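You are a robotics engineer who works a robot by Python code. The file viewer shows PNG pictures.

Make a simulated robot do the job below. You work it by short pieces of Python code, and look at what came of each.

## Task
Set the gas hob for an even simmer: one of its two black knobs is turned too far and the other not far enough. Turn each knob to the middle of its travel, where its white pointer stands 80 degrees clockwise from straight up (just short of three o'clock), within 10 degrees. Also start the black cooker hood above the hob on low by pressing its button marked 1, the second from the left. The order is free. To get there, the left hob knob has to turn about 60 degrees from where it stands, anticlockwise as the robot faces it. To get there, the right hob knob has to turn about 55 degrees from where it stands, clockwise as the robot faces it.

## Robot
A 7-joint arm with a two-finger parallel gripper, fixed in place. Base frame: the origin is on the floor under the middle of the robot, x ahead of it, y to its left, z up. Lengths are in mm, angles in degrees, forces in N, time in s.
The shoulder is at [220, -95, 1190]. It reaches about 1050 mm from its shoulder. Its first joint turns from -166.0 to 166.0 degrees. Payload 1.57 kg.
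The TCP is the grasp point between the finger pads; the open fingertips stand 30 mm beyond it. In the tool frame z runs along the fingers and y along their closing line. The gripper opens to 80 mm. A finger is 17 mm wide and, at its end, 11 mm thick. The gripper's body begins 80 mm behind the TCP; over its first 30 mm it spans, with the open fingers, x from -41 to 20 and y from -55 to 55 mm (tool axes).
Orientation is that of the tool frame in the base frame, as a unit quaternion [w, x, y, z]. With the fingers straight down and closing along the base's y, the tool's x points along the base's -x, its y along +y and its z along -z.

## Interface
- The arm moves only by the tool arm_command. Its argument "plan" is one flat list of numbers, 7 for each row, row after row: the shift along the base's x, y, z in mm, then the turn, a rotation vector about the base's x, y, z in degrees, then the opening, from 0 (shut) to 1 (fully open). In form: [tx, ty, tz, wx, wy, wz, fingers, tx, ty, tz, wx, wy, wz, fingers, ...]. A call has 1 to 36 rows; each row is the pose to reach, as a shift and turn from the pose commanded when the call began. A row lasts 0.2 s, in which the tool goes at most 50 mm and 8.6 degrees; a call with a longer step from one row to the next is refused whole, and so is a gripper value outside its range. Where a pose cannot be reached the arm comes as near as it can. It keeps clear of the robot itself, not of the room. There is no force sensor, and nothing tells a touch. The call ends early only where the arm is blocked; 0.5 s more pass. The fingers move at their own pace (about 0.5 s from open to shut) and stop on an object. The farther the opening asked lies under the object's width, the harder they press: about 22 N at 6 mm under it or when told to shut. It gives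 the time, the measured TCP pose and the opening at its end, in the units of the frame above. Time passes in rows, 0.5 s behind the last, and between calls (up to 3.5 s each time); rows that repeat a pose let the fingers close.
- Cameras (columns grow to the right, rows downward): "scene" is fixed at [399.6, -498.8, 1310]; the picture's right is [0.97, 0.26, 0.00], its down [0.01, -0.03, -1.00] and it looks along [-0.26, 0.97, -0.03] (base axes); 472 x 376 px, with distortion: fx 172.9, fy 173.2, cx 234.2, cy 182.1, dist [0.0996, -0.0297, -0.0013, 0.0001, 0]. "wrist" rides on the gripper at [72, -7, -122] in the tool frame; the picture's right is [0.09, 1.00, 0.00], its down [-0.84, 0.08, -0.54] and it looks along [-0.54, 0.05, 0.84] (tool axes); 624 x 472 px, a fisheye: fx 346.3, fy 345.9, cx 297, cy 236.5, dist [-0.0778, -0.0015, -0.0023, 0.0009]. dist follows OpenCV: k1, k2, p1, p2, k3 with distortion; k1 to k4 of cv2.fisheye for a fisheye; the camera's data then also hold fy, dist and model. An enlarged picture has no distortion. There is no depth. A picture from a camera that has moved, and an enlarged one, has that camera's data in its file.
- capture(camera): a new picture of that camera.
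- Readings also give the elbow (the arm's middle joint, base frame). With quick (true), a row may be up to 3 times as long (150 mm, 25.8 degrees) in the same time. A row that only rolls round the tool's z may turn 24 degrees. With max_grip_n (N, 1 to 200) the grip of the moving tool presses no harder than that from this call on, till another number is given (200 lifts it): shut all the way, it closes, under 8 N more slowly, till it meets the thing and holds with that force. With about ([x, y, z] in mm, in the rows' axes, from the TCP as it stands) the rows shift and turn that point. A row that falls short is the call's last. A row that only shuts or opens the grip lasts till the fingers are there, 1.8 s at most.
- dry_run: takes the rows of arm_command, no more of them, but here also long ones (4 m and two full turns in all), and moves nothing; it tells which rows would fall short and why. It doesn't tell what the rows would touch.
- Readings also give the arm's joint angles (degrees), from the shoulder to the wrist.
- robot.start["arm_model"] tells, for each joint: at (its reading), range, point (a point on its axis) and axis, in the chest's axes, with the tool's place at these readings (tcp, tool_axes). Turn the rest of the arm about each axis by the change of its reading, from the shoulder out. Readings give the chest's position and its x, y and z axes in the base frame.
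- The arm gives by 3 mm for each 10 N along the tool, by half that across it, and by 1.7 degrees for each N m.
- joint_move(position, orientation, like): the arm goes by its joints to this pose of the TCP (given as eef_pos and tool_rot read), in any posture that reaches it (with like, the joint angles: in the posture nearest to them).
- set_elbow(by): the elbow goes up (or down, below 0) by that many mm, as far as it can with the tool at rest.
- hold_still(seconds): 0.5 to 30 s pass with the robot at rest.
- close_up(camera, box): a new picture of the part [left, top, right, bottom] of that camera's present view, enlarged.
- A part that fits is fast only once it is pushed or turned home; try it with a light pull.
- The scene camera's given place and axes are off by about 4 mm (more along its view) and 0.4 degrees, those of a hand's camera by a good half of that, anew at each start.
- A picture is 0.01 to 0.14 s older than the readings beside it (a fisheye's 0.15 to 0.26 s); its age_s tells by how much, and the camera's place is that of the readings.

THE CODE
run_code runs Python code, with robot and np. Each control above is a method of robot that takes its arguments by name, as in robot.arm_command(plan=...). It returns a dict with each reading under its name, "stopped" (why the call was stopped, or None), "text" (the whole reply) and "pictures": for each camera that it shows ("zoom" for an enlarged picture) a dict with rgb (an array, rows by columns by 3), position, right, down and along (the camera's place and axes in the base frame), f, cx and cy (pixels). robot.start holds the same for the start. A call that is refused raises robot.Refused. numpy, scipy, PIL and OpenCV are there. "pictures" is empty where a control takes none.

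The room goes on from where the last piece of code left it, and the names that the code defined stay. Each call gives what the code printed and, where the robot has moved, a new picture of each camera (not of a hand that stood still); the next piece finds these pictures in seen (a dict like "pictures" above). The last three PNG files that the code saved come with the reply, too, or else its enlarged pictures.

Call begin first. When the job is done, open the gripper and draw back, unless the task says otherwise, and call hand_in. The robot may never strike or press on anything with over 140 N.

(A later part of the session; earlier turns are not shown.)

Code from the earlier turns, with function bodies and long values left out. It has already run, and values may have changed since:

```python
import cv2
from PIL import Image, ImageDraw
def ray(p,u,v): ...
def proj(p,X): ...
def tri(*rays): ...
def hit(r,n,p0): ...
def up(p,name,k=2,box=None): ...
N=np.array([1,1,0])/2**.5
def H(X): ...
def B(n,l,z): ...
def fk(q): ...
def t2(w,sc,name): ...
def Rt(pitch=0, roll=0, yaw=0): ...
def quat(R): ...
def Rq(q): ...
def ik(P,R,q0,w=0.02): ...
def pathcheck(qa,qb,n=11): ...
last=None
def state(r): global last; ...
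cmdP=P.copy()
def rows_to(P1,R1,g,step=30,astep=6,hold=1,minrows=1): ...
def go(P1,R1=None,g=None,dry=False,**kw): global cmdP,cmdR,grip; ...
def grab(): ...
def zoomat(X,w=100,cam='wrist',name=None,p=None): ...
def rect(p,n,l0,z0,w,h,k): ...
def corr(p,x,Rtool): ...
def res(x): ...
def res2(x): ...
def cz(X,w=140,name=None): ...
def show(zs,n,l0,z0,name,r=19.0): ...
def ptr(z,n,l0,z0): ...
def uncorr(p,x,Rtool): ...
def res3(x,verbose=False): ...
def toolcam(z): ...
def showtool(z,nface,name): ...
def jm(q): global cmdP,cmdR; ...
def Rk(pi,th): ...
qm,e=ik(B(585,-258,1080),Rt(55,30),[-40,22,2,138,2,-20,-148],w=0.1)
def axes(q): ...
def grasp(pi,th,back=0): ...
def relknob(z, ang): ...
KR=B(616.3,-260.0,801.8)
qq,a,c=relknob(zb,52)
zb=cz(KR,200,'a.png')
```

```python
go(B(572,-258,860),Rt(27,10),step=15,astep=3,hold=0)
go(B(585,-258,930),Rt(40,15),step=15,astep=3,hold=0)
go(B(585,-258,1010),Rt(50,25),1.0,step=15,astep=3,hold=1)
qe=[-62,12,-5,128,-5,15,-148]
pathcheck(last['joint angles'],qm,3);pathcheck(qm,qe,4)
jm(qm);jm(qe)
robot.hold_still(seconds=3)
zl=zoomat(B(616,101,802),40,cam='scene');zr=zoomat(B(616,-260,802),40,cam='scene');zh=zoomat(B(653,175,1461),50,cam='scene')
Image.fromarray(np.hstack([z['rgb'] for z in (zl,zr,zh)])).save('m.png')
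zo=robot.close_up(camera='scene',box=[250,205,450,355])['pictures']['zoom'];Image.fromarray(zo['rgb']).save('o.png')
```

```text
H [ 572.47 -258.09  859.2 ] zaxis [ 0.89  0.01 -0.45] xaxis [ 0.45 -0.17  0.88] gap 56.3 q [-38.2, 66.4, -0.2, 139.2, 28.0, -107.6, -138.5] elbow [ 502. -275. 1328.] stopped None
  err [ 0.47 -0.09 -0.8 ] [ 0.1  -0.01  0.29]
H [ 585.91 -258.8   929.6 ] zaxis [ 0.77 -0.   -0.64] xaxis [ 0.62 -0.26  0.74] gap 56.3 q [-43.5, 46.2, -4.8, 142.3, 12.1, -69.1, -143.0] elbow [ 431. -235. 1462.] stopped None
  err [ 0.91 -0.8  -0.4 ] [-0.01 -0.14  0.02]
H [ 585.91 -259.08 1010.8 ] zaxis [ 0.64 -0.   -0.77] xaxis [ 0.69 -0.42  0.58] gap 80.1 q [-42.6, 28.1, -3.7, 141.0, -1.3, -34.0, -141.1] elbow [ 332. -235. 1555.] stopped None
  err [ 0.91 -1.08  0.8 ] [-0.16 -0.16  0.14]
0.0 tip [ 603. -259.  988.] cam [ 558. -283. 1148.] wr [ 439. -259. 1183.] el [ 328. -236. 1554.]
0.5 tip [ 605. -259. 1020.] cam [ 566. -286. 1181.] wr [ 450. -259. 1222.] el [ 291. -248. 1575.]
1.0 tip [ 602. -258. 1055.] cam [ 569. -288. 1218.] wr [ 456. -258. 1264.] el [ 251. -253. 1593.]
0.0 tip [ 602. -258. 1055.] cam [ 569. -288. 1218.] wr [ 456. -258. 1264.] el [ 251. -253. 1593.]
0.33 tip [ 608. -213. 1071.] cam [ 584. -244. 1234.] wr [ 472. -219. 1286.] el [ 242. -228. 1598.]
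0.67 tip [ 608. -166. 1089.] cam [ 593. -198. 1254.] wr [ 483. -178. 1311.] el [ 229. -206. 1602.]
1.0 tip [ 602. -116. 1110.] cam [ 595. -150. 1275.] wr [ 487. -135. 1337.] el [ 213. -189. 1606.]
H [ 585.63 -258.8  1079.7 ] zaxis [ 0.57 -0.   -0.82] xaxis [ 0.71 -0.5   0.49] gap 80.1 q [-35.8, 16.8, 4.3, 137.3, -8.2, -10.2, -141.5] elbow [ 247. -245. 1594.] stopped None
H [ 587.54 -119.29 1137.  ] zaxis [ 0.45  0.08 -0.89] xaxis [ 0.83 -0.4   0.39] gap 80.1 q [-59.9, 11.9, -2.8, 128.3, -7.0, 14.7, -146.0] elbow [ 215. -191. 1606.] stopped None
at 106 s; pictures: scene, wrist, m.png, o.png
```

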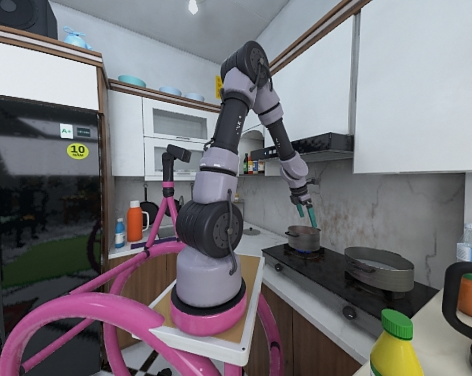

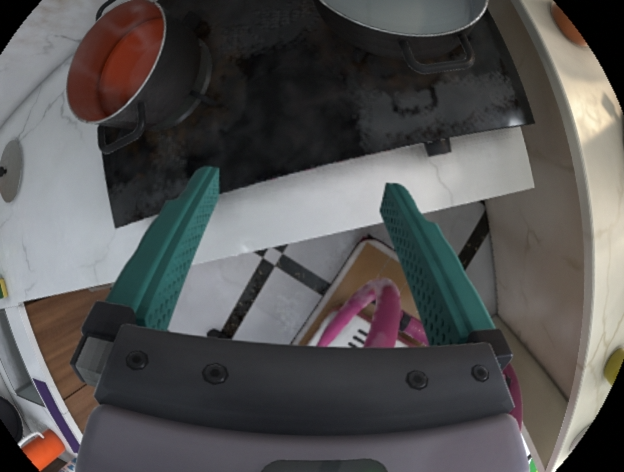

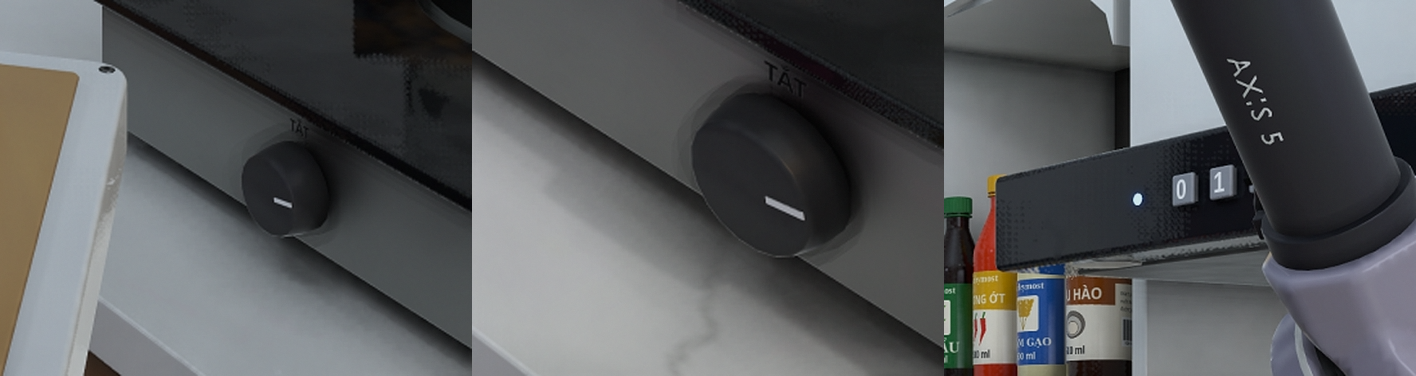

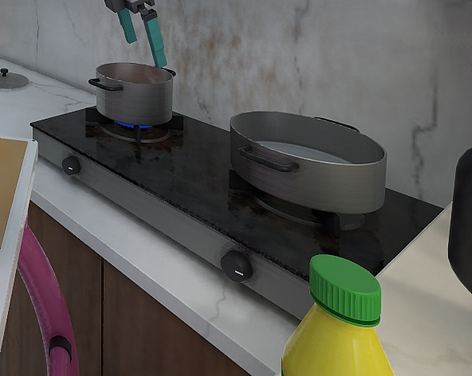

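```python
qz=[-85,5,-3,120,-12,42,-150]
pathcheck(last['joint angles'],qz,4)
jm(qz)
for nm,l_ in (('left',101),('right',-260)):
    z=zoomat(B(616,l_,802),40,cam='scene')
    g=z['rgb'].min(2).astype(float);u,v=proj(z,B(616,l_-11,804))[0]
    yy,xx=np.mgrid[:g.shape[0],:g.shape[1]];m=(np.hypot(xx-u,yy-v)<42)
    nl,lab,st,c=cv2.connectedComponentsWithStats(((g>130)&m).astype(np.uint8))
    k=max(range(1,nl),key=lambda i:g[lab==i].mean() if st[i,4]>30 else 0)
    pts=np.array([H(hit(ray(z,x,y),N,B(616,0,0))) for y,x in zip(*np.nonzero(lab==k))])
    d=np.linalg.eigh(np.cov(pts[:,1:].T))[1][:,1];d=d if d[0]<0 else -d
    print(nm,round(np.degrees(np.arctan2(-d[0],d[1])),1),len(pts))
zh=zoomat(B(653,150,1461),60,cam='scene',name='m.png')
```

```text
0.0 tip [ 600. -117. 1109.] cam [ 594. -151. 1274.] wr [ 486. -136. 1336.] el [ 213. -192. 1606.]
0.33 tip [ 575.  -47. 1134.] cam [ 581.  -80. 1299.] wr [ 474.  -78. 1367.] el [ 192. -181. 1611.]
0.67 tip [ 537.   18. 1161.] cam [ 555.  -13. 1326.] wr [ 452.  -22. 1398.] el [ 170. -175. 1615.]
1.0 tip [ 489.   75. 1190.] cam [ 518.   49. 1354.] wr [ 420.   28. 1431.] el [ 149. -175. 1619.]
H [ 479.98   69.58 1216.7 ] zaxis [ 0.27  0.18 -0.95] xaxis [ 0.96 -0.08  0.26] gap 80.1 q [-80.0, 4.9, 2.4, 120.2, -13.4, 42.1, -148.5] elbow [ 151. -180. 1623.] stopped None
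left 79.9 57
right 79.2 140
at 107 s; pictures: scene, wrist, m.png
```

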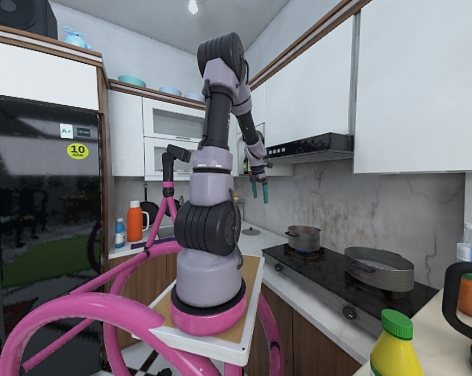

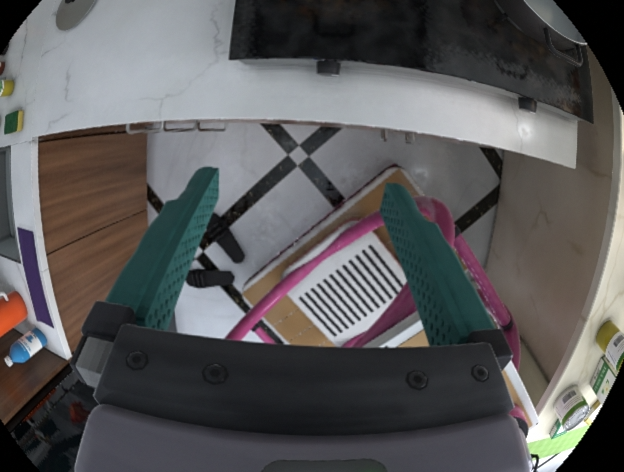

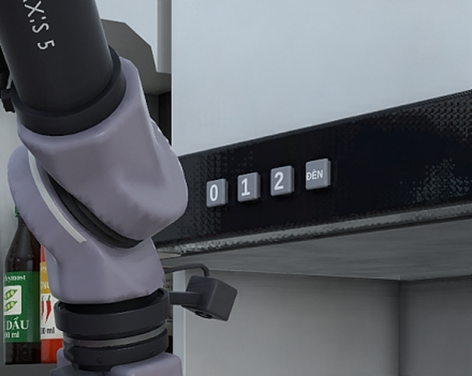

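Request:
hand_in()

```text
Handed in.
```

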